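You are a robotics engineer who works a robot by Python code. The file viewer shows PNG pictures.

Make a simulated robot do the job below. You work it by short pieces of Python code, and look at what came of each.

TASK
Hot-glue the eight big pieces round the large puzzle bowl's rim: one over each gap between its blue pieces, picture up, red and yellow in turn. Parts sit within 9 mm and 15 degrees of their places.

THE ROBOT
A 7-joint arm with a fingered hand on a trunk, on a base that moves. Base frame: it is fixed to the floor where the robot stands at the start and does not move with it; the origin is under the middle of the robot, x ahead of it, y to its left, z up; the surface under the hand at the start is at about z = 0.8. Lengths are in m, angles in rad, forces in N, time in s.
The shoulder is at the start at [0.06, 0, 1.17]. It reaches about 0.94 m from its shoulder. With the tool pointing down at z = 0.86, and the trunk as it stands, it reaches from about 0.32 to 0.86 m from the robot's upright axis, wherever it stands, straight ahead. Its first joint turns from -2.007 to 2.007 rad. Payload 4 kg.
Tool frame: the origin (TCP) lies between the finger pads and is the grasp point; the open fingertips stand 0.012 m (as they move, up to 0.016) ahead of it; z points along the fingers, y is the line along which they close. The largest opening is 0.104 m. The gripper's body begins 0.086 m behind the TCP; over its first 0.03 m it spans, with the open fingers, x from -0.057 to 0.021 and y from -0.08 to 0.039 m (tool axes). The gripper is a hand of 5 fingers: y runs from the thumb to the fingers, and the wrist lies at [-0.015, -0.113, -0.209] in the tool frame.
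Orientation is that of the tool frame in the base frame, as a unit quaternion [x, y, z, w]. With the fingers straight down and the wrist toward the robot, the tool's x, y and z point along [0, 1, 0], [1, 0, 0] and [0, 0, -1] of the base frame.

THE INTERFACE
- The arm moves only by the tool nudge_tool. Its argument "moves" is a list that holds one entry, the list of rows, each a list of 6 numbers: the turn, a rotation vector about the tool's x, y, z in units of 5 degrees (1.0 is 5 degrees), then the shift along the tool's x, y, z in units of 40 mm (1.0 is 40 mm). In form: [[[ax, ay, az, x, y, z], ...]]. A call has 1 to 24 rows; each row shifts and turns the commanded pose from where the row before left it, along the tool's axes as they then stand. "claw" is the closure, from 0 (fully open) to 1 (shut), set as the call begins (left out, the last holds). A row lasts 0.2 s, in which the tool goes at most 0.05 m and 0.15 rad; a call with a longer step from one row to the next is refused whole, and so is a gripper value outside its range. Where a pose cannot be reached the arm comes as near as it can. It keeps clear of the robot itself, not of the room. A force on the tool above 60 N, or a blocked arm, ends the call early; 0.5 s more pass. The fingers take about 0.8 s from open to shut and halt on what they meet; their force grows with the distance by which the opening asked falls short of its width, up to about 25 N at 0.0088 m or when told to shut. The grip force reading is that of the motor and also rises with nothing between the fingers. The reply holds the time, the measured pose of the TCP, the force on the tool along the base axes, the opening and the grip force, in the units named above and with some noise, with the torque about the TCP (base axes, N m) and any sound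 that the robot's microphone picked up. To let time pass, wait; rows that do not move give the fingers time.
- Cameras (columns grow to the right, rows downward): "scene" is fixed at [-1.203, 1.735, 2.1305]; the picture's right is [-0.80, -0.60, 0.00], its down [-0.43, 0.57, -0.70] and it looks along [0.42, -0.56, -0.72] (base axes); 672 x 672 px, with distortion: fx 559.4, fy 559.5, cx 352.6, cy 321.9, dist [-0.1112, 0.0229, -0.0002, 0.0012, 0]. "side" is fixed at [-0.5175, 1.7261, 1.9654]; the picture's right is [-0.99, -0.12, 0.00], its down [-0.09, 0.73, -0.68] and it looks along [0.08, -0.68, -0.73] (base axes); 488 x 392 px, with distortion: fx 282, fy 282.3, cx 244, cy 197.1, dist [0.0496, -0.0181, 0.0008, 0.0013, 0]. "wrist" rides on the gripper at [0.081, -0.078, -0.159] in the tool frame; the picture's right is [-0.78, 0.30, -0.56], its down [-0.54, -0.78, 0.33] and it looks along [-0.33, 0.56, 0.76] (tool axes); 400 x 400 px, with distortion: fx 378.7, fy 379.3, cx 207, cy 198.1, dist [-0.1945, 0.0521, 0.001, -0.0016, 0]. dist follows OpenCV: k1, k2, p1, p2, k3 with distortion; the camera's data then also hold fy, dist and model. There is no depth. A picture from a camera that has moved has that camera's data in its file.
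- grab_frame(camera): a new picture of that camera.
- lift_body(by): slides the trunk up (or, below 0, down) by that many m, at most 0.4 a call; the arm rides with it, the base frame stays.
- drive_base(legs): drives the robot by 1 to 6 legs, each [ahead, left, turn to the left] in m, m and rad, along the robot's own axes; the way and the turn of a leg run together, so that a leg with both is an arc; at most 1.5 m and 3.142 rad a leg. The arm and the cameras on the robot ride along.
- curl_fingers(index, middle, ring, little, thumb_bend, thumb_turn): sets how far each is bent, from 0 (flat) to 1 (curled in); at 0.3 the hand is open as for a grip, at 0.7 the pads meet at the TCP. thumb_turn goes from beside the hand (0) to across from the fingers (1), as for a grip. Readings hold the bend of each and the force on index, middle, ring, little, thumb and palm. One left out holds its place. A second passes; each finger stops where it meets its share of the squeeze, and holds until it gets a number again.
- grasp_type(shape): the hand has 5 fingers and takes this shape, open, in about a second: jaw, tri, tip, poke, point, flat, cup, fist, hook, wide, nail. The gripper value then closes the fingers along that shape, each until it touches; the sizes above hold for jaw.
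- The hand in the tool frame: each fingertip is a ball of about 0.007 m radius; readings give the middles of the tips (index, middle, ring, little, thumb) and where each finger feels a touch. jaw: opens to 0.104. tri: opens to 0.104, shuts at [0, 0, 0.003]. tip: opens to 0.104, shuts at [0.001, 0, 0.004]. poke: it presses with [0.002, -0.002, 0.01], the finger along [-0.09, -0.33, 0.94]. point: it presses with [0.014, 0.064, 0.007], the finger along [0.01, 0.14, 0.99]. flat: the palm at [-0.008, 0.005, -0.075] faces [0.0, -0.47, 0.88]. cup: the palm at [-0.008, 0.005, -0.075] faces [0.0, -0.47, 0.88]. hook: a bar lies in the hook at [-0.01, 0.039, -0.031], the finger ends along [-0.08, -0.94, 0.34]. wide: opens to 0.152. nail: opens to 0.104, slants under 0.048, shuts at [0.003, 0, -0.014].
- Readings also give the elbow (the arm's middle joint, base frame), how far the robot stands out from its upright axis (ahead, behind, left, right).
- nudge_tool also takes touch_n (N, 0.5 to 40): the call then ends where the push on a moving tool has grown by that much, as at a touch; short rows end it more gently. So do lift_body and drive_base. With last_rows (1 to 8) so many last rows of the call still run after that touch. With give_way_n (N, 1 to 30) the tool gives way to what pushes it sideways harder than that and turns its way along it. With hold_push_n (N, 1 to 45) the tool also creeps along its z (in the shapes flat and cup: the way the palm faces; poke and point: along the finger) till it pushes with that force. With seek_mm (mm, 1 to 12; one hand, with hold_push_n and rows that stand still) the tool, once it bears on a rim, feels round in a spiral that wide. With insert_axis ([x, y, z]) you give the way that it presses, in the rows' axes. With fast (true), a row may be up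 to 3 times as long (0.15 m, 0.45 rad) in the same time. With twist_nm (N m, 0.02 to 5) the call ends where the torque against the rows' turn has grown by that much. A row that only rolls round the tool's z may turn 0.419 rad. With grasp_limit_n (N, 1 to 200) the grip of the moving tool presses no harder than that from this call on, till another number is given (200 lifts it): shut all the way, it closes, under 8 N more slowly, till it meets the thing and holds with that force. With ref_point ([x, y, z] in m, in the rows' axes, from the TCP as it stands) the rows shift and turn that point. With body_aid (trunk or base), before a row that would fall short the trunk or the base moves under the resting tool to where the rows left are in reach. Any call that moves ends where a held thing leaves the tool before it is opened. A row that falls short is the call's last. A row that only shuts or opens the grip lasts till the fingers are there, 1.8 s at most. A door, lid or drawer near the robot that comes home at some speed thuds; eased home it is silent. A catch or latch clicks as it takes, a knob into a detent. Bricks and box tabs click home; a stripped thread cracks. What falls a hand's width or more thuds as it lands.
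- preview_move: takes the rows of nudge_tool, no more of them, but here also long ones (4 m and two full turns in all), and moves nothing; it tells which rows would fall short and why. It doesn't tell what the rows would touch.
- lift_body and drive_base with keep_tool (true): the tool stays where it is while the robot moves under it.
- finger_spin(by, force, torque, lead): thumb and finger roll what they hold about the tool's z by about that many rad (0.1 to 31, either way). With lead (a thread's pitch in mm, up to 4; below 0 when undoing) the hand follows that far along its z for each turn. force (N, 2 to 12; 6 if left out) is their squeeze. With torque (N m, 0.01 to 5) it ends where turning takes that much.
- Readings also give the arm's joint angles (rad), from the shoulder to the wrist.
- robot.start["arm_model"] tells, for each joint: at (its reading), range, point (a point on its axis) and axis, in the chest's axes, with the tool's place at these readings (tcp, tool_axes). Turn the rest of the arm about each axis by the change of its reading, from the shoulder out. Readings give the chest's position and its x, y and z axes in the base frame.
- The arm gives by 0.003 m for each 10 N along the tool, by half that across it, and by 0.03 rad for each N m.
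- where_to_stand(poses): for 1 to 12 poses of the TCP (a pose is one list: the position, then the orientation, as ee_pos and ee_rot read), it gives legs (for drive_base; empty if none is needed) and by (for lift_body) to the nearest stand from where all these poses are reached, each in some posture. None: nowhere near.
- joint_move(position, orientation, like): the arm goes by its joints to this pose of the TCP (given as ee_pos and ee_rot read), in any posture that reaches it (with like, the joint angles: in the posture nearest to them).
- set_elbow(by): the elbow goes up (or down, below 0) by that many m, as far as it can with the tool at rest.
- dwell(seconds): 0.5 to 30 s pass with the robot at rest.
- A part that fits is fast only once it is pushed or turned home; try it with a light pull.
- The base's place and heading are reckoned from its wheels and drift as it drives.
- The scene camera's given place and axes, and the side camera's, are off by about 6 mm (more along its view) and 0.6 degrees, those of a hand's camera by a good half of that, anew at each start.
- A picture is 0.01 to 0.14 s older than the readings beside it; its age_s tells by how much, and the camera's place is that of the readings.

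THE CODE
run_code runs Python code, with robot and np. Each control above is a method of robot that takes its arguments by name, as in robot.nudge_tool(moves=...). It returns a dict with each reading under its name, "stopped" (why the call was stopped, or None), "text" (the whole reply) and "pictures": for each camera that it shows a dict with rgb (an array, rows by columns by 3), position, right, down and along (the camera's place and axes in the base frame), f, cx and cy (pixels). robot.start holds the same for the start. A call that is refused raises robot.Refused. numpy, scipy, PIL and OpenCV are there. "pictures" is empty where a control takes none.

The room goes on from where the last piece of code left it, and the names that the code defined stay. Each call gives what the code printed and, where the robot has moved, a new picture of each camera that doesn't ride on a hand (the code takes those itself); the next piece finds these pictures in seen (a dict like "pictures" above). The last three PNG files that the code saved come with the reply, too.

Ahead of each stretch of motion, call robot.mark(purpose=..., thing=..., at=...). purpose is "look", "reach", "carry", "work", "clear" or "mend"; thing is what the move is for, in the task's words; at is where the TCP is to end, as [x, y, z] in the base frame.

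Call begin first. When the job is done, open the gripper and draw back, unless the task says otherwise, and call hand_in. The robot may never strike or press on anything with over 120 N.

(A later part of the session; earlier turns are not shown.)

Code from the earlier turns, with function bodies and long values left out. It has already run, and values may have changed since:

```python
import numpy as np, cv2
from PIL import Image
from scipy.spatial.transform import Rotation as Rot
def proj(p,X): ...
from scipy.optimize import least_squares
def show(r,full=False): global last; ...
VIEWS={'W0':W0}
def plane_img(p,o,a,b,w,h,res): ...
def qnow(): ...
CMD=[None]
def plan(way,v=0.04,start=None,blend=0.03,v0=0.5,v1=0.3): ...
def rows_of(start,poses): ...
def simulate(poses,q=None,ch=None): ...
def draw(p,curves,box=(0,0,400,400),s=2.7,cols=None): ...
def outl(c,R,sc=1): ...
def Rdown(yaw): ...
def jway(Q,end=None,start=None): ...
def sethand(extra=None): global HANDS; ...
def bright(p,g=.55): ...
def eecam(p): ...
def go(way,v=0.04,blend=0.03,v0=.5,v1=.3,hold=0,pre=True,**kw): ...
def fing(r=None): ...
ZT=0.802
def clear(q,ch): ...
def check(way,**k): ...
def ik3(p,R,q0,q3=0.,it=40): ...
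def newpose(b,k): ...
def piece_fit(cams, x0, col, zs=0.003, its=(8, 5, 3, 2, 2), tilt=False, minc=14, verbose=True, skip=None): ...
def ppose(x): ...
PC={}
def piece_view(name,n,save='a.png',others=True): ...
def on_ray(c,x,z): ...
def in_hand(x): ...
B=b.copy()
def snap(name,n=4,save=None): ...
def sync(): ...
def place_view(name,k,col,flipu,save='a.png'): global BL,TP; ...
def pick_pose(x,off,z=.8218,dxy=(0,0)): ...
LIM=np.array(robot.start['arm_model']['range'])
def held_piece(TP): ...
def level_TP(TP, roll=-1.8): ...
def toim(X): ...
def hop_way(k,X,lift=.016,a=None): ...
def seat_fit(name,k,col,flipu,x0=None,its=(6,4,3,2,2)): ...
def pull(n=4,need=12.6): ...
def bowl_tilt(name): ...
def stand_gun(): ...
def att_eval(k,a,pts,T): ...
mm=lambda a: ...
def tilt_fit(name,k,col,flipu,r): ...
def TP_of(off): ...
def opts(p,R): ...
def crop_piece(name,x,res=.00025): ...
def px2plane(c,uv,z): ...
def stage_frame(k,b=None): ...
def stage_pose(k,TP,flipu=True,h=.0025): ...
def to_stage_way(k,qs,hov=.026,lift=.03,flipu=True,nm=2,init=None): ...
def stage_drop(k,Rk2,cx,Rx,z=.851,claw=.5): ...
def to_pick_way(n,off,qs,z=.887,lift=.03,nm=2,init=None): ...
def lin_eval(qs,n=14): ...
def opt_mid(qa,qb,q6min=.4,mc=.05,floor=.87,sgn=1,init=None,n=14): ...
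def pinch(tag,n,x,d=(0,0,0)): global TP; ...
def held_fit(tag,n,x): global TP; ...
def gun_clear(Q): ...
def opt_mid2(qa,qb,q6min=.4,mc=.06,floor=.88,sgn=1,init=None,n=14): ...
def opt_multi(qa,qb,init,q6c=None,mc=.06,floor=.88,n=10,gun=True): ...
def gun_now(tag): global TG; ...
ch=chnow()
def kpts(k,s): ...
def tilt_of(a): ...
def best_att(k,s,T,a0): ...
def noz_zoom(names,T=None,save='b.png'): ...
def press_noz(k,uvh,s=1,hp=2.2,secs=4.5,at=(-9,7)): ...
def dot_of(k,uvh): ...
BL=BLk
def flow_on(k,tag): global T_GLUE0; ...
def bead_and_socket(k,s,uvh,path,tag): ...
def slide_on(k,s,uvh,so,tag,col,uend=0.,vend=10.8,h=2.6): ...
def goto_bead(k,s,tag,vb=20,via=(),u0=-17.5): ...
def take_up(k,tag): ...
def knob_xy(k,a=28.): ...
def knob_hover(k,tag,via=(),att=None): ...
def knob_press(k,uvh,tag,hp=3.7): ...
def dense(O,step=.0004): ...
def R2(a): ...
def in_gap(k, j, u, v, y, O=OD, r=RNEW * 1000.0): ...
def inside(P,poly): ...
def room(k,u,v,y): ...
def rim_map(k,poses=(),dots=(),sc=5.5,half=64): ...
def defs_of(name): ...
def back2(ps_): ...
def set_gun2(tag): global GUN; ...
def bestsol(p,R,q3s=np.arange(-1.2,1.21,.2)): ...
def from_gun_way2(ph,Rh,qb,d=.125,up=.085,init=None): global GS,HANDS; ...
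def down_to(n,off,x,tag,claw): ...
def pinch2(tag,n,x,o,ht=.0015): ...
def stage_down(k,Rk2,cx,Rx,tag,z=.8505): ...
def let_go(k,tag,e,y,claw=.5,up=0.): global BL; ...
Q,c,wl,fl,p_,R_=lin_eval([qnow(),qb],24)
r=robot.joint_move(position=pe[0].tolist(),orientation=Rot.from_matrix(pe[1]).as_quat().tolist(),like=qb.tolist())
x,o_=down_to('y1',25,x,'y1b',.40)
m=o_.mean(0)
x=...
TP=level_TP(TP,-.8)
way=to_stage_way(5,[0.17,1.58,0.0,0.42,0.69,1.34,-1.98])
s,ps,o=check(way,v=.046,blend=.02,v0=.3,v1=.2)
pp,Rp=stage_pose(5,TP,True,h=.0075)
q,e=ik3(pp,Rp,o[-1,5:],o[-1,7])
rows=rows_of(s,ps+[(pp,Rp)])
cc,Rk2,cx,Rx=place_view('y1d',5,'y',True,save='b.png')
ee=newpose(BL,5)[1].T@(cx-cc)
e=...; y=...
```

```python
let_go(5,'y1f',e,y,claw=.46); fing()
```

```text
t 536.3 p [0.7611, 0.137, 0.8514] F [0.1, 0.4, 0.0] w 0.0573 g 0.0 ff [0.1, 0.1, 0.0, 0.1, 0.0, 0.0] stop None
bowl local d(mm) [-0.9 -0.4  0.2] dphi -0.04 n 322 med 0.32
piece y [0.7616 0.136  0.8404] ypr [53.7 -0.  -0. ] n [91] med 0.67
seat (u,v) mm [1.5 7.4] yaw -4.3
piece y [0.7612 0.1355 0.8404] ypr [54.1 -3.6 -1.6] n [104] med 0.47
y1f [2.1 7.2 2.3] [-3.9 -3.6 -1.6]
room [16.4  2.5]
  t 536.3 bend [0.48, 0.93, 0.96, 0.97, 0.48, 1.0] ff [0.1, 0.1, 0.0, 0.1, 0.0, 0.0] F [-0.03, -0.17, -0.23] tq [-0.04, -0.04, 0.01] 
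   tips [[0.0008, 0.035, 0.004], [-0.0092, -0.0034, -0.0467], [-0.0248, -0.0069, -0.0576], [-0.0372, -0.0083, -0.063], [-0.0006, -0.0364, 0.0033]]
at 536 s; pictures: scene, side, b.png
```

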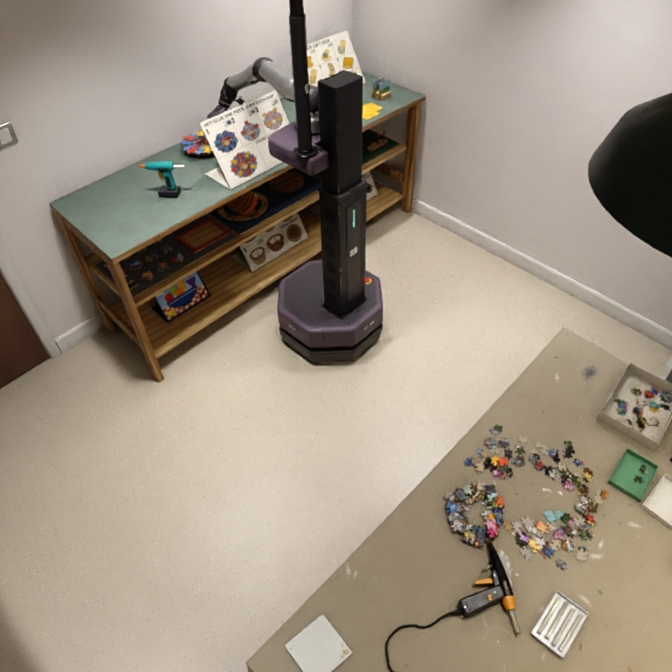

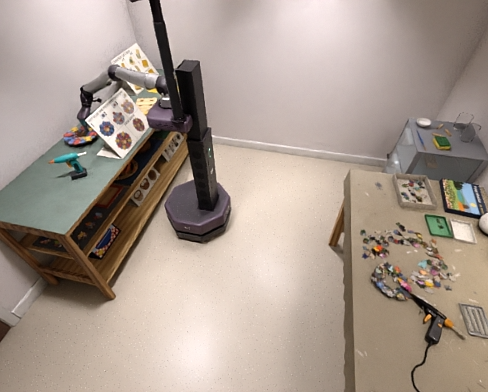

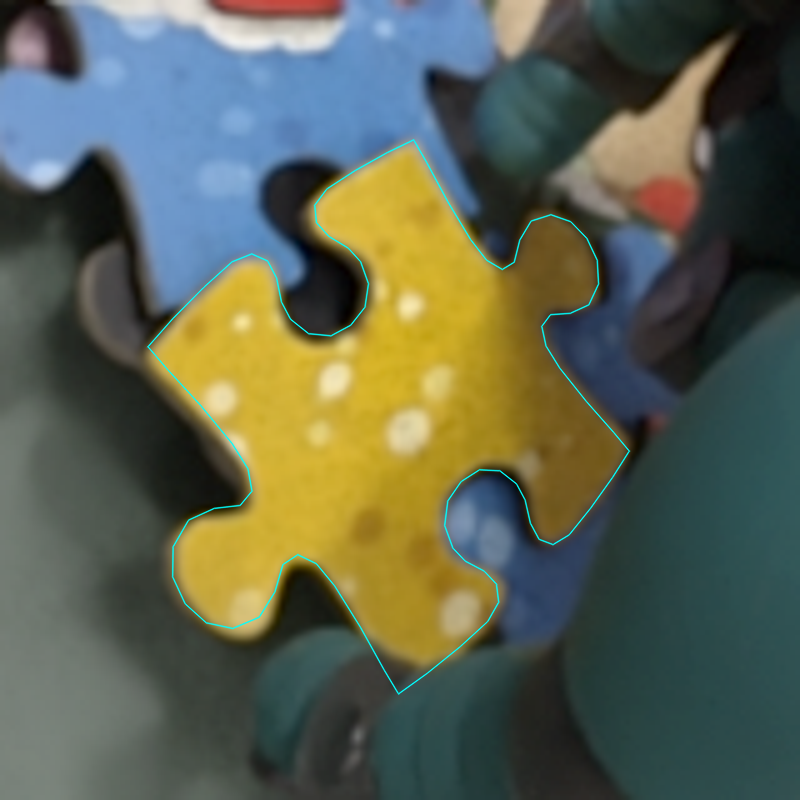

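```python
way=to_pick_way('y2',90,[0.78,1.39,0.0,0.96,0.37,1.4,-2.72]); s,ps,o=check(way,v=.046,blend=.02,v0=.25,v1=.25)
print(np.c_[[p for p,R in ps],o[:,1:3],o[:,5:]].round(2)); rows=rows_of(s,ps+[pick_pose(PC['y2'],90,z=.85),pick_pose(PC['y2'],90,z=.822)]); print(robot.preview_move(moves=[rows[:24]])['text'],len(rows))
```

```text
qb [ 0.78  1.24  0.    1.05  0.36  1.45 -2.7 ]
opt: card 0.049 wall 0.116 low 0.864 gun 1.000 len 0.43 [[0.76, 0.14, 0.88], [0.74, 0.08, 0.89], [0.71, 0.03, 0.89], [0.67, -0.02, 0.89], [0.63, -0.06, 0.89], [0.58, -0.1, 0.89], [0.53, -0.13, 0.89], [0.47, -0.15, 0.89]]
12 rows; ikerr 0.0001 clear card/wall/table/bowl [0.0497 0.1151 0.0556 0.0158] q [ 0.76  1.24 -0.04  1.06  0.4   1.44 -2.72] maxdq [0.06 0.04 0.02 0.09 0.02 0.09 0.09] q2max 1.49
[[ 0.76  0.14  0.87  0.06  0.12  0.19  1.49  0.09  0.57  0.61  1.24 -1.94]
 [ 0.75  0.11  0.88  0.07  0.12  0.23  1.46  0.09  0.58  0.59  1.3  -1.98]
 [ 0.73  0.07  0.89  0.07  0.13  0.29  1.46  0.08  0.56  0.57  1.38 -2.06]
 [ 0.71  0.03  0.9   0.06  0.14  0.35  1.46  0.07  0.56  0.55  1.45 -2.13]
 [ 0.68 -0.01  0.9   0.05  0.16  0.41  1.44  0.06  0.58  0.52  1.5  -2.21]
 [ 0.65 -0.04  0.9   0.06  0.18  0.48  1.42  0.04  0.63  0.5   1.52 -2.3 ]
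 [ 0.62 -0.07  0.89  0.08  0.21  0.54  1.39  0.03  0.7   0.48  1.52 -2.38]
 [ 0.58 -0.1   0.89  0.06  0.24  0.6   1.36  0.01  0.79  0.46  1.51 -2.47]
 [ 0.55 -0.12  0.89  0.05  0.27  0.66  1.32 -0.01  0.88  0.44  1.49 -2.56]
 [ 0.51 -0.13  0.89  0.05  0.3   0.71  1.28 -0.02  0.96  0.42  1.47 -2.63]
 [ 0.49 -0.14  0.89  0.05  0.33  0.74  1.25 -0.03  1.02  0.41  1.45 -2.69]
 [ 0.47 -0.15  0.89  0.05  0.34  0.76  1.24 -0.04  1.06  0.4   1.44 -2.72]]
every row is in reach
fingertips at the last pose, as now bent (base frame): [[0.47, -0.113, 0.82], [0.483, -0.152, 0.869], [0.499, -0.154, 0.879], [0.511, -0.154, 0.885], [0.476, -0.183, 0.818]] 14
at 536 s; pictures: scene, side
```

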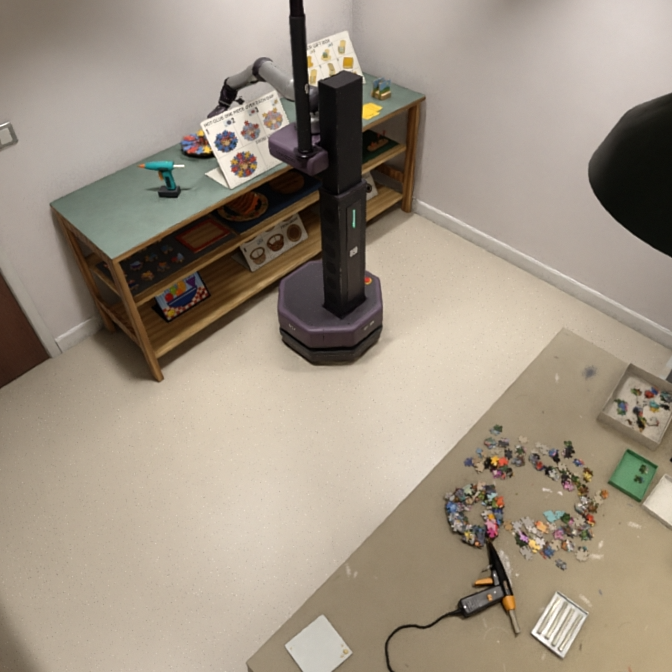

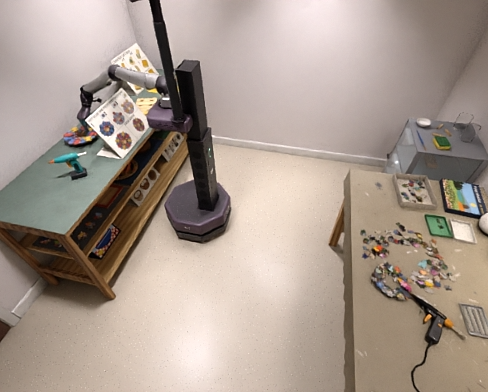

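```python
robot.mark(purpose='reach',thing='yellow piece',at=way[-1][0].round(3).tolist())
go(way,v=.046,blend=.02,v0=.2,v1=.25); sync()
x=piece_view('y2a','y2',others=False); x=on_ray(eecam(VIEWS['y2a']),x,.8165); print(x)
```

```text
t 540.1 p [0.4733, -0.147, 0.8876] F [-0.3, 0.4, -0.2] w 0.0573 g 0.0 ff [0.0, 0.0, 0.1, 0.0, 0.0, 0.1] stop None
  err [ 0.0033 -0.0007  0.0006] [0.0024 0.0048 0.0035] q [0.764, 1.239, -0.021, 1.047, 0.382, 1.456, -2.704]
piece y [ 0.4667 -0.1457  0.8196] ypr [ 5.5 -0.  -0. ] n [124] med 0.44
[ 0.4677 -0.1445  0.8165  0.0955 -0.     -0.    ]
at 540 s; pictures: scene, side, a.png
```

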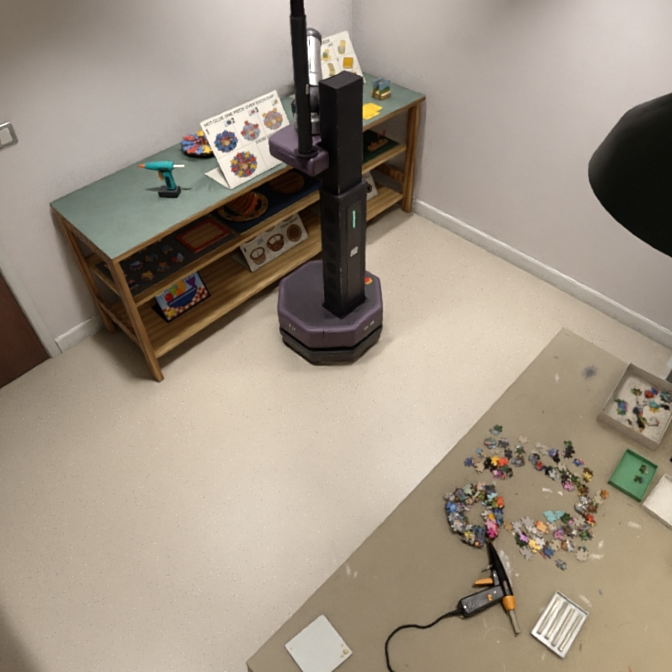

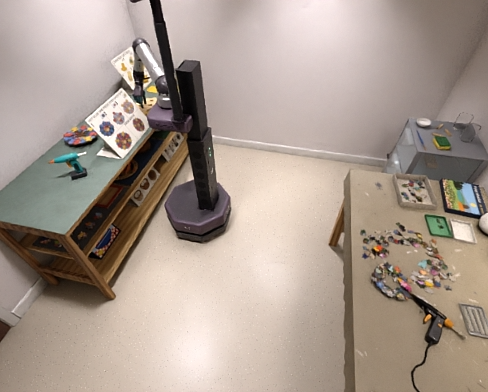

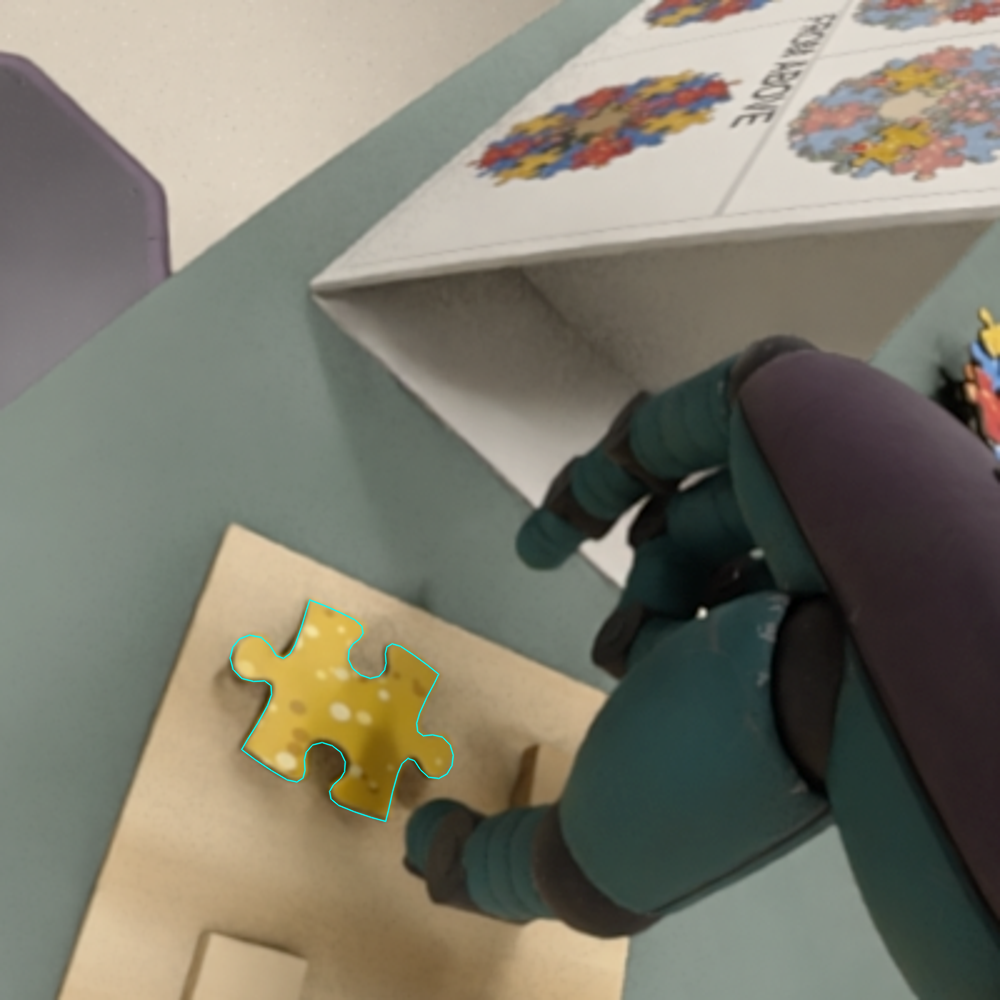

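```python
x,o_=down_to('y2',90,x,'y2b',.44)
m=o_.mean(0)
if np.abs(m[:2]).max()<.0035 and abs(m[2]-.0012)<.003: x=pinch2('y2c','y2',x,o_,ht=.0012)
```

```text
t 541.8 p [0.467, -0.1445, 0.8215] F [-0.4, 0.8, 0.6] w 0.0586 g 0.2 ff [0.1, 0.0, 0.1, 0.1, 0.0, 0.0] stop None
  err [-0.0007 -0.     -0.0005] [ 0.0028 -0.0034  0.0045] q [0.766, 1.372, -0.024, 0.988, 0.386, 1.389, -2.752]
piece y [ 0.4667 -0.1457  0.8173] ypr [ 5.8 -0.  -0. ] n [108] med 0.51
tips in piece frame mm [[0.5, 36.7, 1.2], [0.0, -35.8, -0.0]]
  t 541.8 bend [0.47, 0.93, 0.95, 0.96, 0.47, 1.0] ff [0.1, 0.0, 0.1, 0.1, 0.0, 0.0] F [-0.4, 0.8, 0.6] tq [0.0, -0.03, 0.02] 
   tips [[0.0, 0.0354, 0.0042], [-0.0092, -0.0034, -0.0467], [-0.0252, -0.0064, -0.0565], [-0.0366, -0.0078, -0.063], [0.0003, -0.0371, 0.003]]
d [-0.2 -0.5  0.6]
t 543.5 p [0.4671, -0.1449, 0.8227] F [-1.1, -0.6, 0.3] w 0.0352 g 7.1 ff [6.7, 0.0, 0.0, 0.0, 6.6, 0.1] stop None
  t 543.5 bend [0.56, 0.97, 0.99, 1.0, 0.55, 1.0] ff [6.7, 0.0, 0.0, 0.0, 6.6, 0.1] F [-1.1, -0.6, 0.3] tq [-0.04, 0.0, 0.02] 
   tips [[0.0002, 0.0239, 0.0037], [-0.0078, -0.0043, -0.0531], [-0.0247, -0.0079, -0.0609], [-0.0363, -0.0069, -0.067], [-0.0003, -0.0285, 0.0028]] 
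   touch: [[-0.0001, 0.0204, 0.0049], -, -, -, [0.0001, -0.0241, 0.0032]]
piece y [ 0.4675 -0.1467  0.8174] ypr [ 6.1 -1.1 -0.5] n [87] med 0.41
tips in piece frame mm [[-0.3, 25.8, 2.7], [0.0, -26.5, 1.3]]
TP [-0.1 -1.4  5.2]
at 543 s; pictures: scene, side, a.png
```

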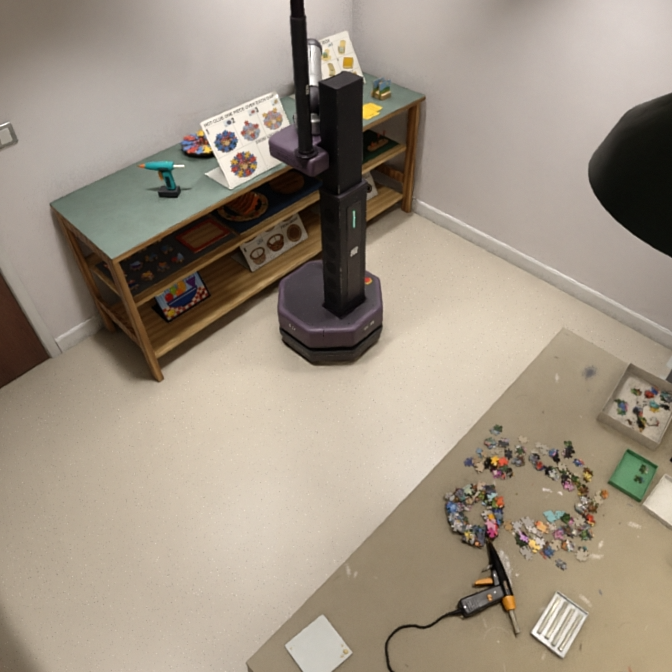

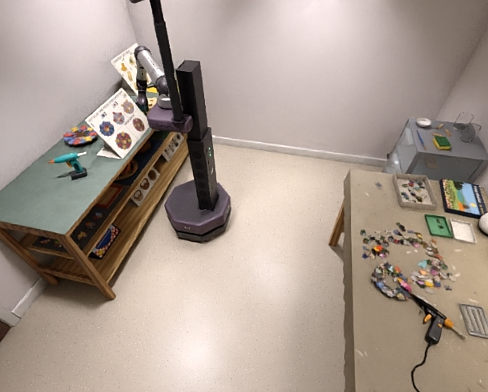

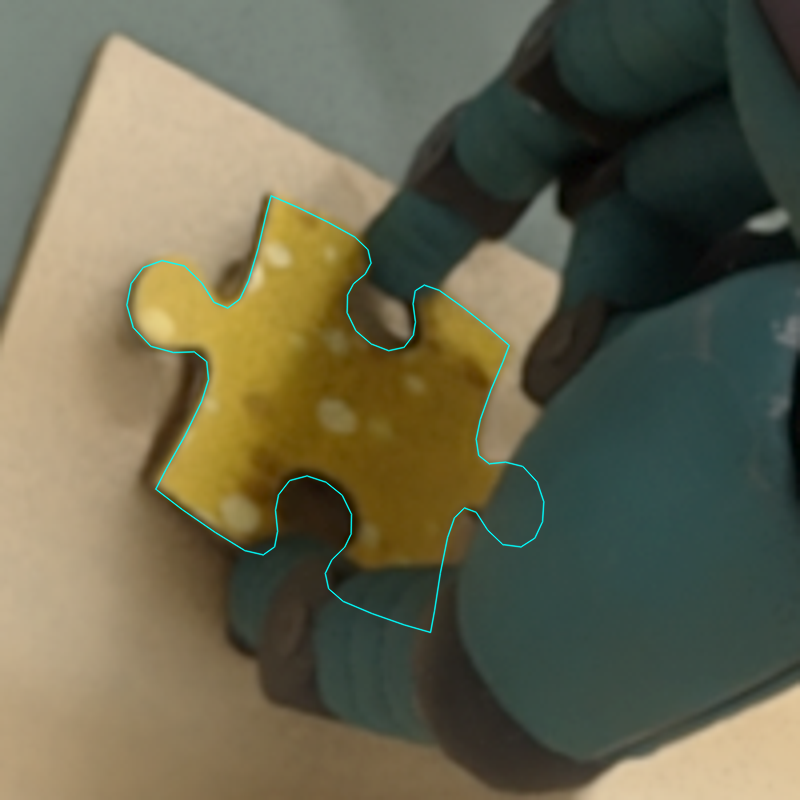

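```python
TP=level_TP(TP,-.8); sethand(held_piece(TP)); p,R=CMD[0]; w0=[(p+[0,-.003,.035],R)]
qa=simulate(plan(w0)[1])[-1,5:]
pp,Rp=stage_pose(1,TP,True); pe=(pp+[-.004,0,.05],Rp); qb=ik3(*pe,[-0.25,1.44,0.2,0.74,2.05,-0.68,-1.69],.15)[0]; print(qa.round(2),qb.round(2),np.round(clear(qb,ch),3))
zm=opt_mid(qa,qb,q6min=.45,mc=.06,floor=.88)
```

```text
[ 0.77  1.29 -0.03  1.03  0.38  1.42 -2.74] [-0.26  1.33  0.15  0.81  2.18 -0.7  -1.76] [0.074 0.06  0.081 0.041]
mid [ 0.41  1.05 -0.14  1.31  2.53  0.45 -3.5 ] card 0.050 wall 0.037 low 0.846
[[ 0.468 -0.144  0.858  0.059  0.344  0.846  1.598]
 [ 0.56  -0.125  0.872  0.056  0.307  0.852 16.499]
 [ 0.641 -0.123  0.9    0.075  0.229  0.875 30.522]
 [ 0.704 -0.136  0.935  0.075  0.168  0.906 41.501]
 [ 0.744 -0.159  0.968  0.062  0.13   0.936 48.811]
 [ 0.761 -0.184  0.992  0.058  0.11   0.96  52.027]
 [ 0.758 -0.203  1.003  0.056  0.107  0.972 51.074]
 [ 0.751 -0.208  1.004  0.056  0.112  0.973 49.129]
 [ 0.793 -0.13   0.973  0.057  0.08   0.945 37.288]
 [ 0.822 -0.051  0.948  0.076  0.057  0.924 26.87 ]
 [ 0.842  0.028  0.928  0.086  0.043  0.908 18.072]
 [ 0.853  0.105  0.914  0.09   0.037  0.897 11.029]
 [ 0.857  0.179  0.904  0.087  0.04   0.889  5.729]
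 [ 0.854  0.249  0.897  0.079  0.052  0.884  1.906]]
at 543 s; pictures: none, as the robot has not moved
```

```python
def opt_lim(qa,qb,init,q6c,mc=.06,floor=.885,n=12,wt=.6):
    m=len(init); _,c0,w0_,f0,_,_=lin_eval([qa,qb],2); tt=np.linspace(0,1,(m+1)*n); w=np.clip(np.minimum(tt,1-tt)*6,0,1)
    lim=lambda e,m_: m_*w+(1-w)*np.minimum(m_,np.where(tt<.5,e[0],e[1]))
    def f(z):
        Z=z.reshape(m,7); Q,c,wl,fl,p,R=lin_eval([qa,*Z,qb],n); dR=(Rot.from_matrix(R[:-1]).inv()*Rot.from_matrix(R[1:])).as_rotvec()
        return np.r_[np.diff(p,axis=0).ravel()*3,dR.ravel()*.7,np.diff(Q,axis=0).ravel()*.35,Z[:,2]*.7,12*np.clip(lim(c0,mc)-c,0,None),12*np.clip(lim(w0_,.05)-wl,0,None),12*np.clip(lim(f0,floor)-fl,0,None),wt*.2*R[:,:2,2].ravel(),
          10*np.clip(Z-LIM[:,1]+.3,0,None).ravel(),10*np.clip(LIM[:,0]+.3-Z,0,None).ravel(),[10*max(0,c_[2]-c_[1]*Z[c_[0],5]) for c_ in q6c]]
    Z=least_squares(f,np.ravel(init),max_nfev=80).x.reshape(m,7)
    Q,c,wl,fl,p,R=lin_eval([qa,*Z,qb],n); print(Z.round(2),'card %.3f wall %.3f low %.3f'%(c.min(),wl.min(),fl.min())); print(np.c_[p,c,wl,fl,np.degrees(np.arccos(-R[:,2,2]))][::2].round(3)); return Z
Z=opt_lim(qa,qb,[[.5,.9,0,1.5,1.3,.45,-2.0]],[(0,1,.45)],wt=1.5)
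```

```text
[[ 0.71  0.77  0.03  1.67  1.5   0.45 -1.94]] card 0.051 wall 0.038 low 0.846
[[ 0.468 -0.144  0.858  0.059  0.344  0.846  1.598]
 [ 0.515 -0.134  0.88   0.051  0.332  0.866  4.621]
 [ 0.555 -0.13   0.908  0.054  0.295  0.893  7.707]
 [ 0.583 -0.132  0.939  0.063  0.271  0.923  8.944]
 [ 0.598 -0.136  0.968  0.062  0.262  0.953  8.908]
 [ 0.599 -0.141  0.993  0.063  0.263  0.978  8.779]
 [ 0.594 -0.143  1.004  0.071  0.267  0.989  9.154]
 [ 0.684 -0.116  0.992  0.055  0.181  0.976  9.689]
 [ 0.762 -0.061  0.978  0.076  0.11   0.962 10.252]
 [ 0.821  0.018  0.96   0.098  0.061  0.945  9.604]
 [ 0.855  0.115  0.938  0.1    0.039  0.923  7.333]
 [ 0.859  0.224  0.91   0.086  0.046  0.897  3.374]]
at 543 s; pictures: none, as the robot has not moved
```

```python
Q=np.linspace(qa,Z[0],10); way=w0+jway(Q,start=w0[0]); s,ps,o=check(way,v=.046,blend=.02,v0=.3,v1=.6); assert o[:,1].min()>.045 and o[-1,10]>.3
robot.mark(purpose='carry',thing='yellow piece to the rim',at=pe[0].round(3).tolist())
go(way,v=.046,blend=.02,v0=.3,v1=.6)
Q,c,wl,fl,p_,R_=lin_eval([qnow(),qb],24); print(c.min().round(3),wl.min().round(3),fl.min().round(3)); assert c.min()>.04 and wl.min()>.03 and last['finger forces'][0]>5
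r=robot.joint_move(position=pe[0].tolist(),orientation=Rot.from_matrix(pe[1]).as_quat().tolist(),like=qb.tolist()); show(r); print(r['joint angles']); sync(); fing()
cc,Rk2,cx,Rx=place_view('y2d',1,'y',True)
```

```text
16 rows; ikerr 0.0 clear card/wall/table/bowl [0.0544 0.263  0.0284 0.2752] q [ 0.82  0.77  0.18  1.68  1.44  0.36 -1.94] maxdq [0.   0.06 0.02 0.05 0.08 0.08 0.07] q2max 1.32
t 546.8 p [0.5988, -0.14, 0.9801] F [0.2, -0.9, -0.1] w 0.0169 g 0.1 ff [0.0, 0.1, 0.0, 0.0, 0.1, 0.0] stop stopped in row 15: the held thing left the tool; the commanded pose is now the measured one ('sound', 'thud')
clock: 546.8
ee_pos: [0.5988, -0.14, 0.9801]
ee_rot: [0.64, 0.765, 0.035, 0.068]
contact_force: [0.2, -0.9, -0.1]
ft_torque: [0.0, 0.03, -0.01]
grip_width: 0.0169
grasp_force: 0.1
shape: tip
bend: [0.64, 0.93, 0.95, 0.96, 0.63, 1.0]
finger forces: [0.0, 0.1, 0.0, 0.0, 0.1, 0.0]
fingertips: [[0.0011, 0.0138, 0.0039], [-0.0079, -0.004, -0.048], [-0.0243, -0.007, -0.056], [-0.0361, -0.0092, -0.0623], [0.0002, -0.0174, 0.003]]
joint angles: [0.815, 0.867, 0.148, 1.567, 1.215, 0.553, -2.08]
elbow: [0.2816, -0.0184, 1.4377]
joints allow a turn about the tool's z of: [0.349, -2.269]
trunk travel left (down, up): [-0.789, 0.201]
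robot x, y, heading: [0.0622, 0.2033, -0.111]
stands out: [0.613, 0.276, 0.276, 0.377]
chest position: [0.0643, 0.202, 1.2076]
chest axes: [[0.9938, -0.1114, -0.0018], [0.1114, 0.9938, 0.0009], [0.0017, -0.001, 1.0]]
heard: thud
stopped in row 15: the held thing left the tool; the commanded pose is now the measured one
Traceback (most recent call last):
  File "code298", line 3, in <module>
    go(way,v=.046,blend=.02,v0=.3,v1=.6)
    ~~^^^^^^^^^^^^^^^^^^^^^^^^^^^^^^^^^^
  File "code37", line 13, in go
    print(r['text']); raise RuntimeError('stopped')
                      ^^^^^^^^^^^^^^^^^^^^^^^^^^^^^
RuntimeError: stopped
at 547 s; pictures: scene, side
```

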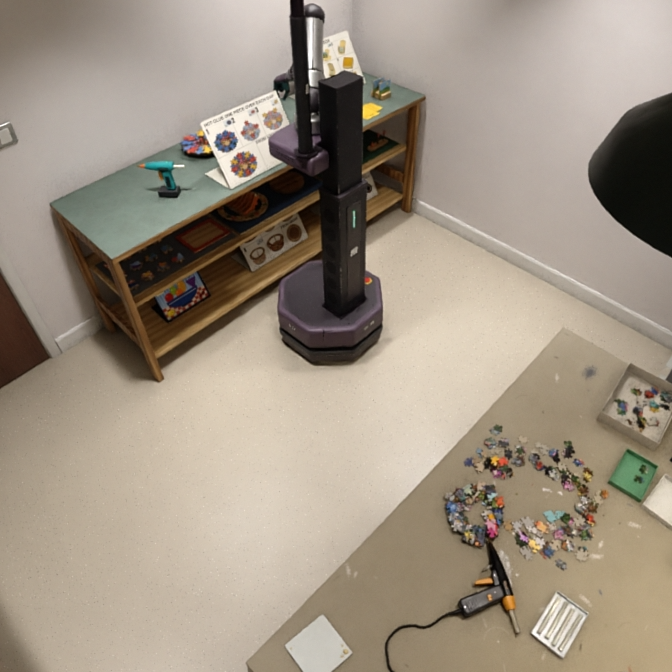

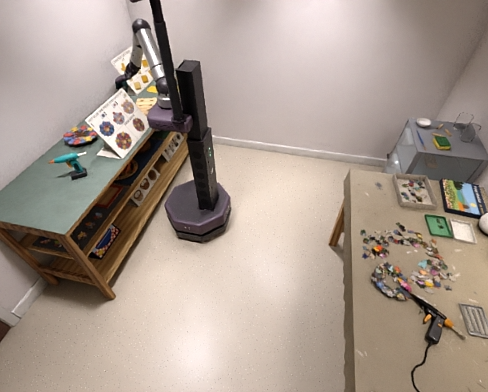

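```python
sync(); h=snap('drop1'); c=eecam(h)
Image.fromarray(draw(bright(c,.8),[],(0,0,400,400),2.5)).save('a.png')
A=Image.fromarray(seen['scene']['rgb']).crop((240,40,420,180)).resize((900,700),Image.LANCZOS); Bq=Image.fromarray(seen['side']['rgb']).crop((80,50,200,150)).resize((840,700),Image.LANCZOS)
Image.fromarray(np.hstack([np.array(A),np.array(Bq)])).save('b.png')
```

```text
at 547 s; pictures: a.png, b.png
```

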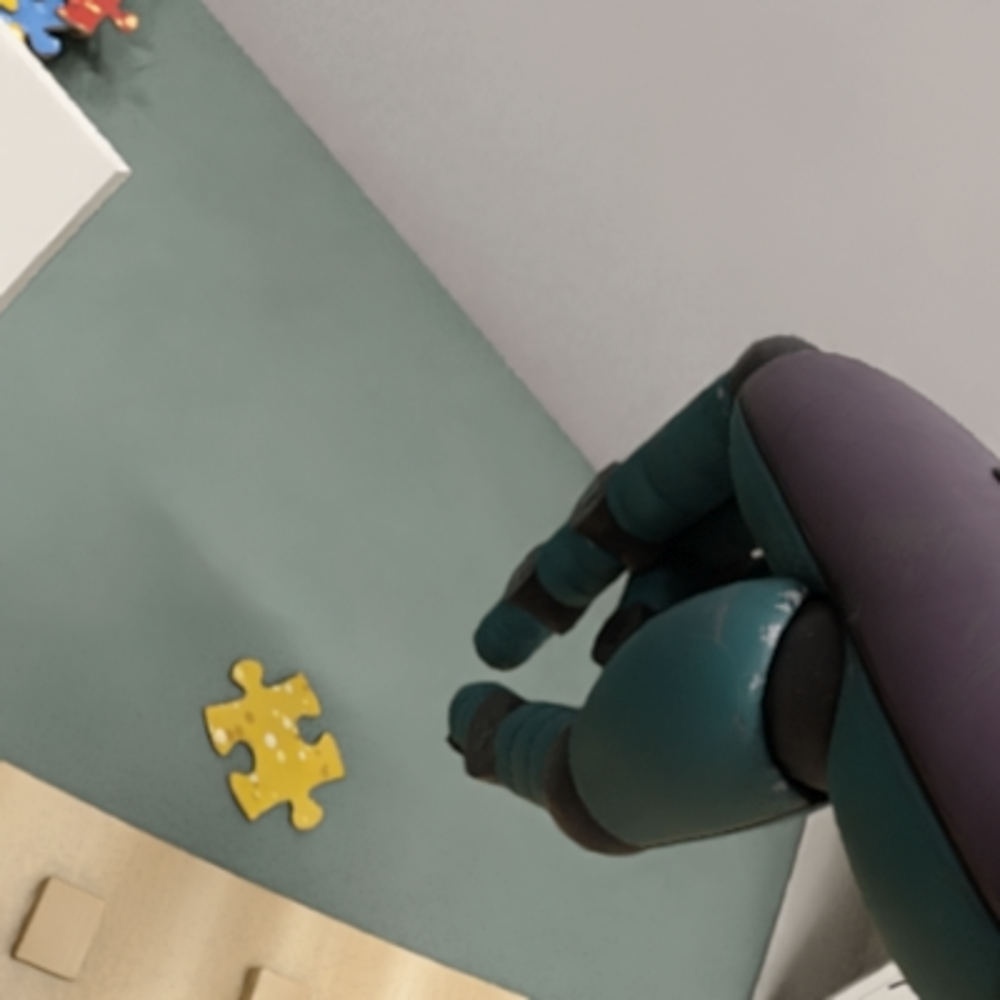

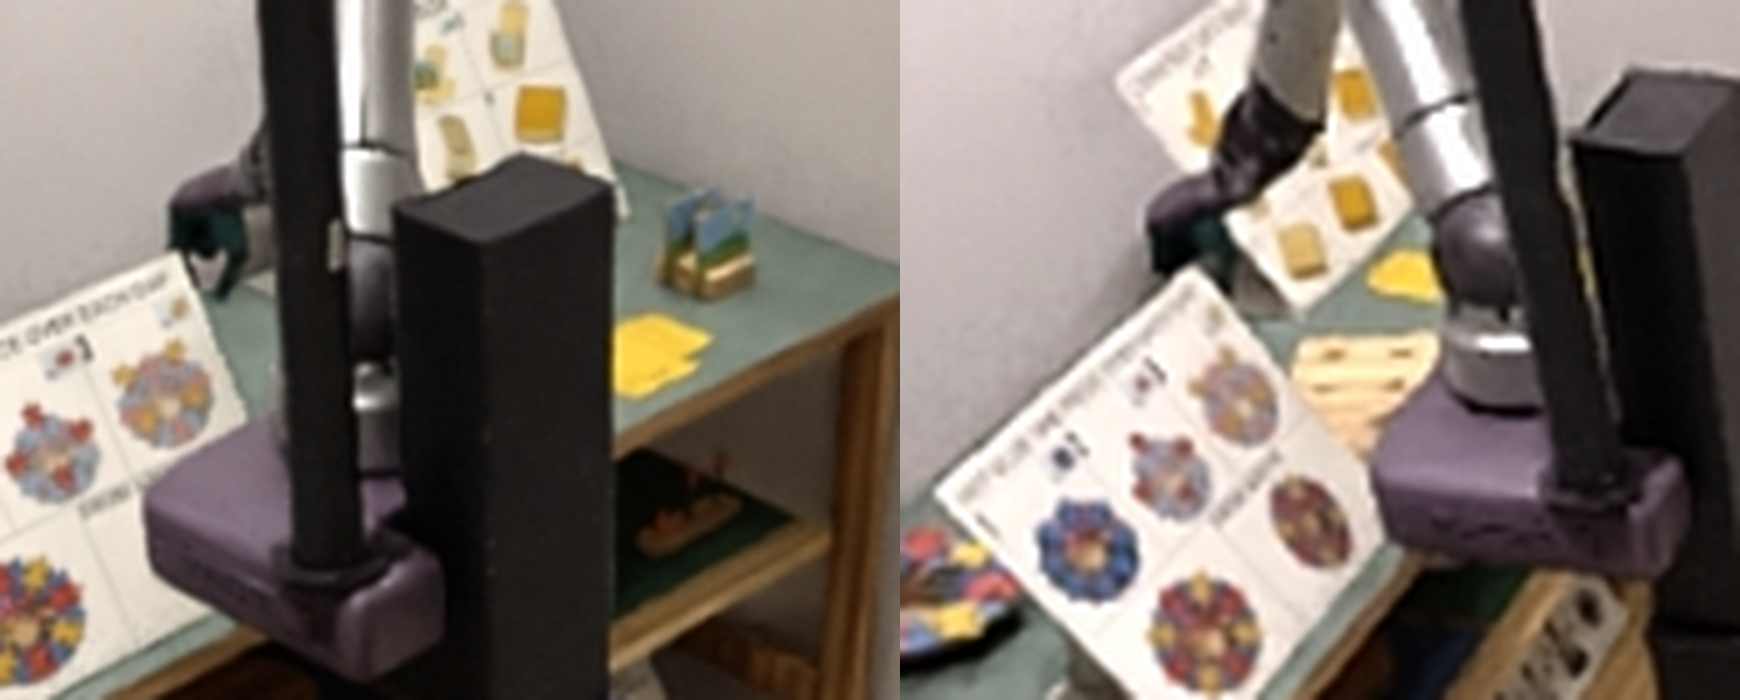

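```python
print(ZT)
def ray_z(c,uv,z):
    f=lambda X: proj(c,np.r_[X,z])-uv
    return np.r_[least_squares(f,[.6,-.15]).x,z]
a=ray_z(c,np.array([248,672])/2.5,ZT+.0023); b=ray_z(c,np.array([306,815])/2.5,ZT+.0023); print(a,b,np.linalg.norm(a-b))
th=np.arctan2(*(a-b)[[1,0]]); xd=piece_fit([c],np.r_[(a+b)/2,th,0,0],'y',zs=.005); print(xd,np.degrees(xd[3]))
def portho(c,x,half=.04,res=.00016):
    cc,R=ppose(x); return plane_img(c,cc+R@[-half,half,0],R[:,0],-R[:,1],2*half,2*half,res)[:495,:495]
xa=piece_fit([eecam(VIEWS['y2a'])],PC['y2'],'y',zs=.01)
Image.fromarray(np.hstack([portho(eecam(VIEWS['y2a']),xa),portho(c,xd)]).astype(np.uint8)).save('b.png')
```

```text
0.802
[ 0.6542 -0.1312  0.8043] [ 0.6241 -0.1799  0.8043] 0.05722971620561193
piece y [ 0.6357 -0.153   0.8107] ypr [59.  0. -0.] n [136] med 0.40
[ 0.6357 -0.153   0.8107  1.0297  0.     -0.    ] 58.99983007622259
piece y [ 0.4667 -0.1457  0.8196] ypr [ 5.5 -0.  -0. ] n [124] med 0.44
at 547 s; pictures: b.png
```

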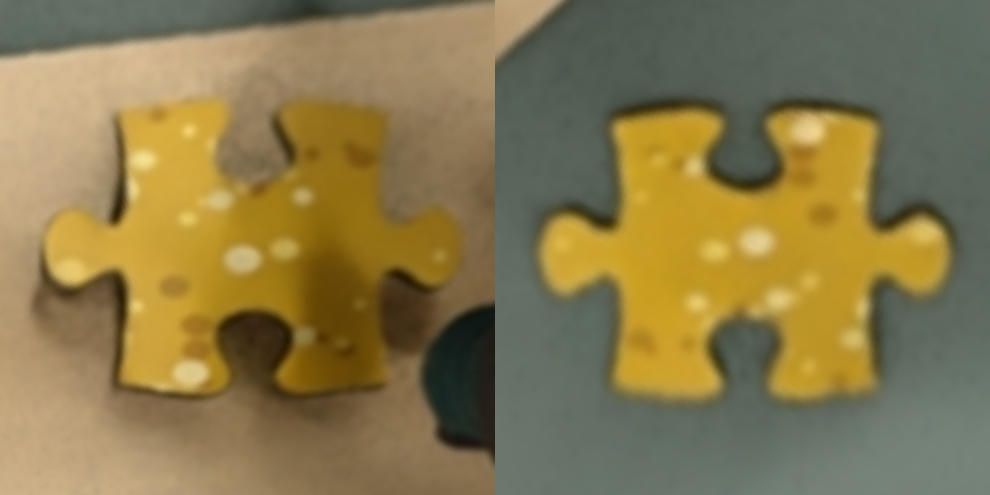

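```python
xd=on_ray(c,xd,.8052); xd[3]+=np.pi; PC['y2']=xd.copy(); print(xd)
ph,Rh=np.r_[xd[:2],.845],Rdown(xd[3]+np.radians(154))
sethand(); way=[(np.r_[xd[:2]+[-.008,0],.89],Rot.from_rotvec(.8*Rot.from_matrix(Rh@CMD[0][1].T).as_rotvec()).as_matrix()@CMD[0][1]),(ph,Rh)]
s,ps,o=check(way,v=.04,blend=.02,v0=.4,v1=.25); assert o[:,1].min()>.04
print(np.c_[[p for p,R in ps],o[:,1:3],o[:,5:]].round(2))
robot.mark(purpose='mend',thing='dropped yellow piece',at=ph.round(3).tolist())
show(robot.grasp_type(shape='nail')); fing()
go(way,v=.04,blend=.02,v0=.4,v1=.25,claw=.54); sync(); fing()
x=piece_view('y2g','y2',others=False); print(x); x=on_ray(eecam(VIEWS['y2g']),x,.8052); print(x); in_hand(x)
```

```text
[ 0.6384 -0.1545  0.8052  4.1713  0.     -0.    ]
6 rows; ikerr 0.0 clear card/wall/table/bowl [0.0423 0.2022 0.0311 0.2458] q [ 0.66  1.34 -0.01  0.95  0.87  0.9  -1.93] maxdq [0.04 0.11 0.04 0.16 0.09 0.1  0.04] q2max 1.34
[[ 0.6  -0.14  0.96  0.05  0.26  0.79  0.92  0.12  1.49  1.14  0.6  -2.05]
 [ 0.61 -0.15  0.94  0.04  0.24  0.75  1.01  0.08  1.38  1.06  0.68 -2.01]
 [ 0.62 -0.15  0.91  0.04  0.22  0.71  1.13  0.03  1.22  0.96  0.77 -1.96]
 [ 0.63 -0.15  0.88  0.05  0.21  0.68  1.23  0.01  1.09  0.9   0.85 -1.94]
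 [ 0.64 -0.15  0.86  0.06  0.21  0.67  1.3  -0.    1.    0.88  0.88 -1.94]
 [ 0.64 -0.15  0.84  0.06  0.2   0.66  1.34 -0.01  0.95  0.87  0.9  -1.93]]
t 548.2 p [0.599, -0.1393, 0.9806] F [0.6, -0.2, 0.3] w 0.0952 g 0.0 ff [0.1, 0.1, 0.0, 0.1, 0.0, 0.1] stop None
  t 548.2 bend [0.32, 0.93, 0.95, 0.96, 0.34, 0.98] ff [0.1, 0.1, 0.0, 0.1, 0.0, 0.1] F [0.6, -0.2, 0.3] tq [-0.02, -0.01, 0.0] 
   tips [[-0.0002, 0.0546, 0.0032], [-0.0084, -0.004, -0.047], [-0.0246, -0.0069, -0.0553], [-0.0361, -0.0092, -0.0623], [-0.0002, -0.0575, 0.0015]]
t 550.2 p [0.6385, -0.153, 0.8446] F [-0.7, 0.3, 0.6] w 0.0481 g 0.1 ff [0.0, 0.0, 0.1, 0.0, 0.0, 0.0] stop None
  err [ 0.0001  0.0015 -0.0004] [-0.0018  0.001   0.0076] q [0.661, 1.342, -0.01, 0.953, 0.864, 0.901, -1.936]
  t 550.2 bend [0.6, 0.93, 0.95, 0.96, 0.39, 1.0] ff [0.0, 0.0, 0.1, 0.0, 0.0, 0.0] F [-0.7, 0.3, 0.6] tq [-0.03, -0.01, -0.01] 
   tips [[0.0011, 0.0306, -0.0141], [-0.0084, -0.004, -0.047], [-0.0246, -0.0069, -0.0553], [-0.0364, -0.0077, -0.062], [0.0012, -0.0309, -0.0138]]
piece y [ 0.6371 -0.1546  0.807 ] ypr [239.1   0.   -0. ] n [119] med 0.46
[ 0.6371 -0.1546  0.807   4.1723  0.     -0.    ]
[ 0.6381 -0.1548  0.8052  4.1723  0.     -0.    ]
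tips in piece frame mm [[-29.9, 11.7, 53.4], [25.5, -15.0, 53.3]]
at 550 s; pictures: scene, side, a.png
```

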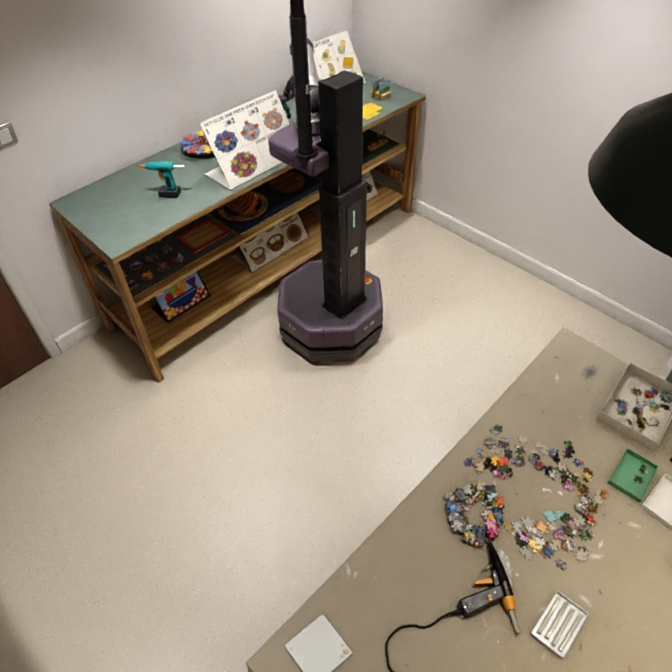

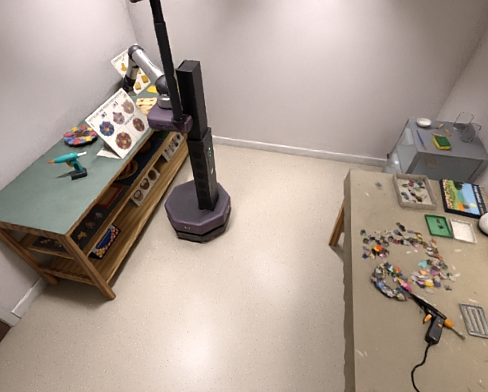

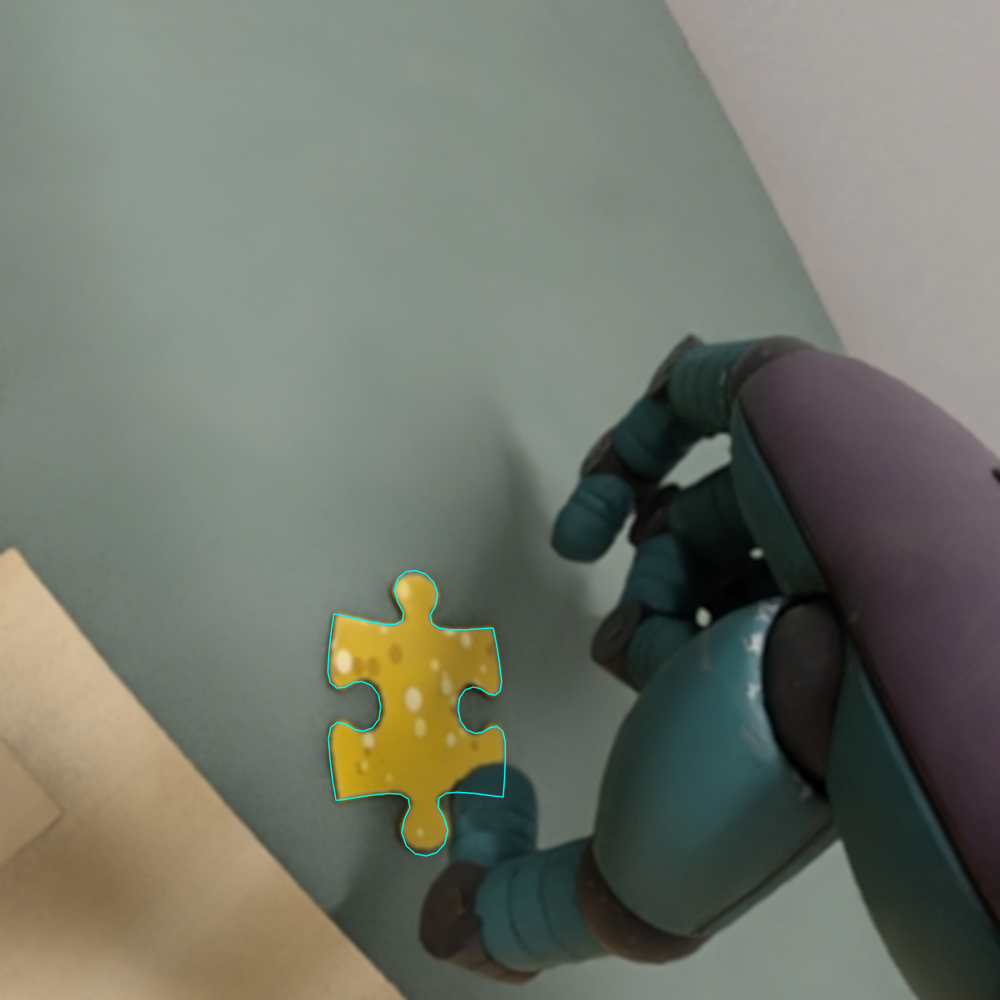

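```python
o_=in_hand(x); m=o_.mean(0); Rx=ppose(x)[1]; p,R=CMD[0]
dy=np.arctan2(*(o_[0]-o_[1])[[1,0]])-np.radians(154); Rz=Rot.from_euler('z',-dy).as_matrix(); print(np.degrees(dy))
pt=p+Rx@np.array([-m[0],-m[1],.0112-m[2]])
go([(pt+[0,0,.014],Rz@R),(pt,Rz@R)],v=.018,blend=.007,v0=.6,v1=.2); fing()
h=snap('y2h'); c=eecam(h); x=piece_fit([c],x,'y',zs=.0007,its=(6,4,3,2,2)); o_=in_hand(x)
Image.fromarray(draw(bright(c,.7),[outl(*ppose(x),B[6])],(130,170,330,370),4.5,[(0,255,255)])).save('a.png')
```

```text
tips in piece frame mm [[-29.9, 11.7, 53.4], [25.5, -15.0, 53.3]]
0.2896714039786405
t 551.7 p [0.6386, -0.1571, 0.8034] F [0.0, -0.4, 0.1] w 0.0481 g 0.1 ff [0.0, 0.1, 0.0, 0.0, 0.0, 0.0] stop None
  err [-0.0001 -0.0012  0.0005] [-0.0001 -0.0011  0.0056] q [0.67, 1.452, 0.002, 0.86, 0.859, 0.887, -1.95]
  t 551.7 bend [0.6, 0.93, 0.95, 0.96, 0.39, 1.0] ff [0.0, 0.1, 0.0, 0.0, 0.0, 0.0] F [0.0, -0.4, 0.1] tq [0.04, 0.01, 0.0] 
   tips [[0.0011, 0.0306, -0.0141], [-0.0084, -0.004, -0.047], [-0.0246, -0.0069, -0.0553], [-0.0364, -0.0077, -0.062], [0.0012, -0.0309, -0.0138]]
piece y [ 0.6371 -0.1553  0.8064] ypr [239.3   0.    0. ] n [115] med 0.56
tips in piece frame mm [[-27.2, 14.5, 11.0], [28.1, -12.4, 10.8]]
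at 552 s; pictures: scene, side, a.png
```

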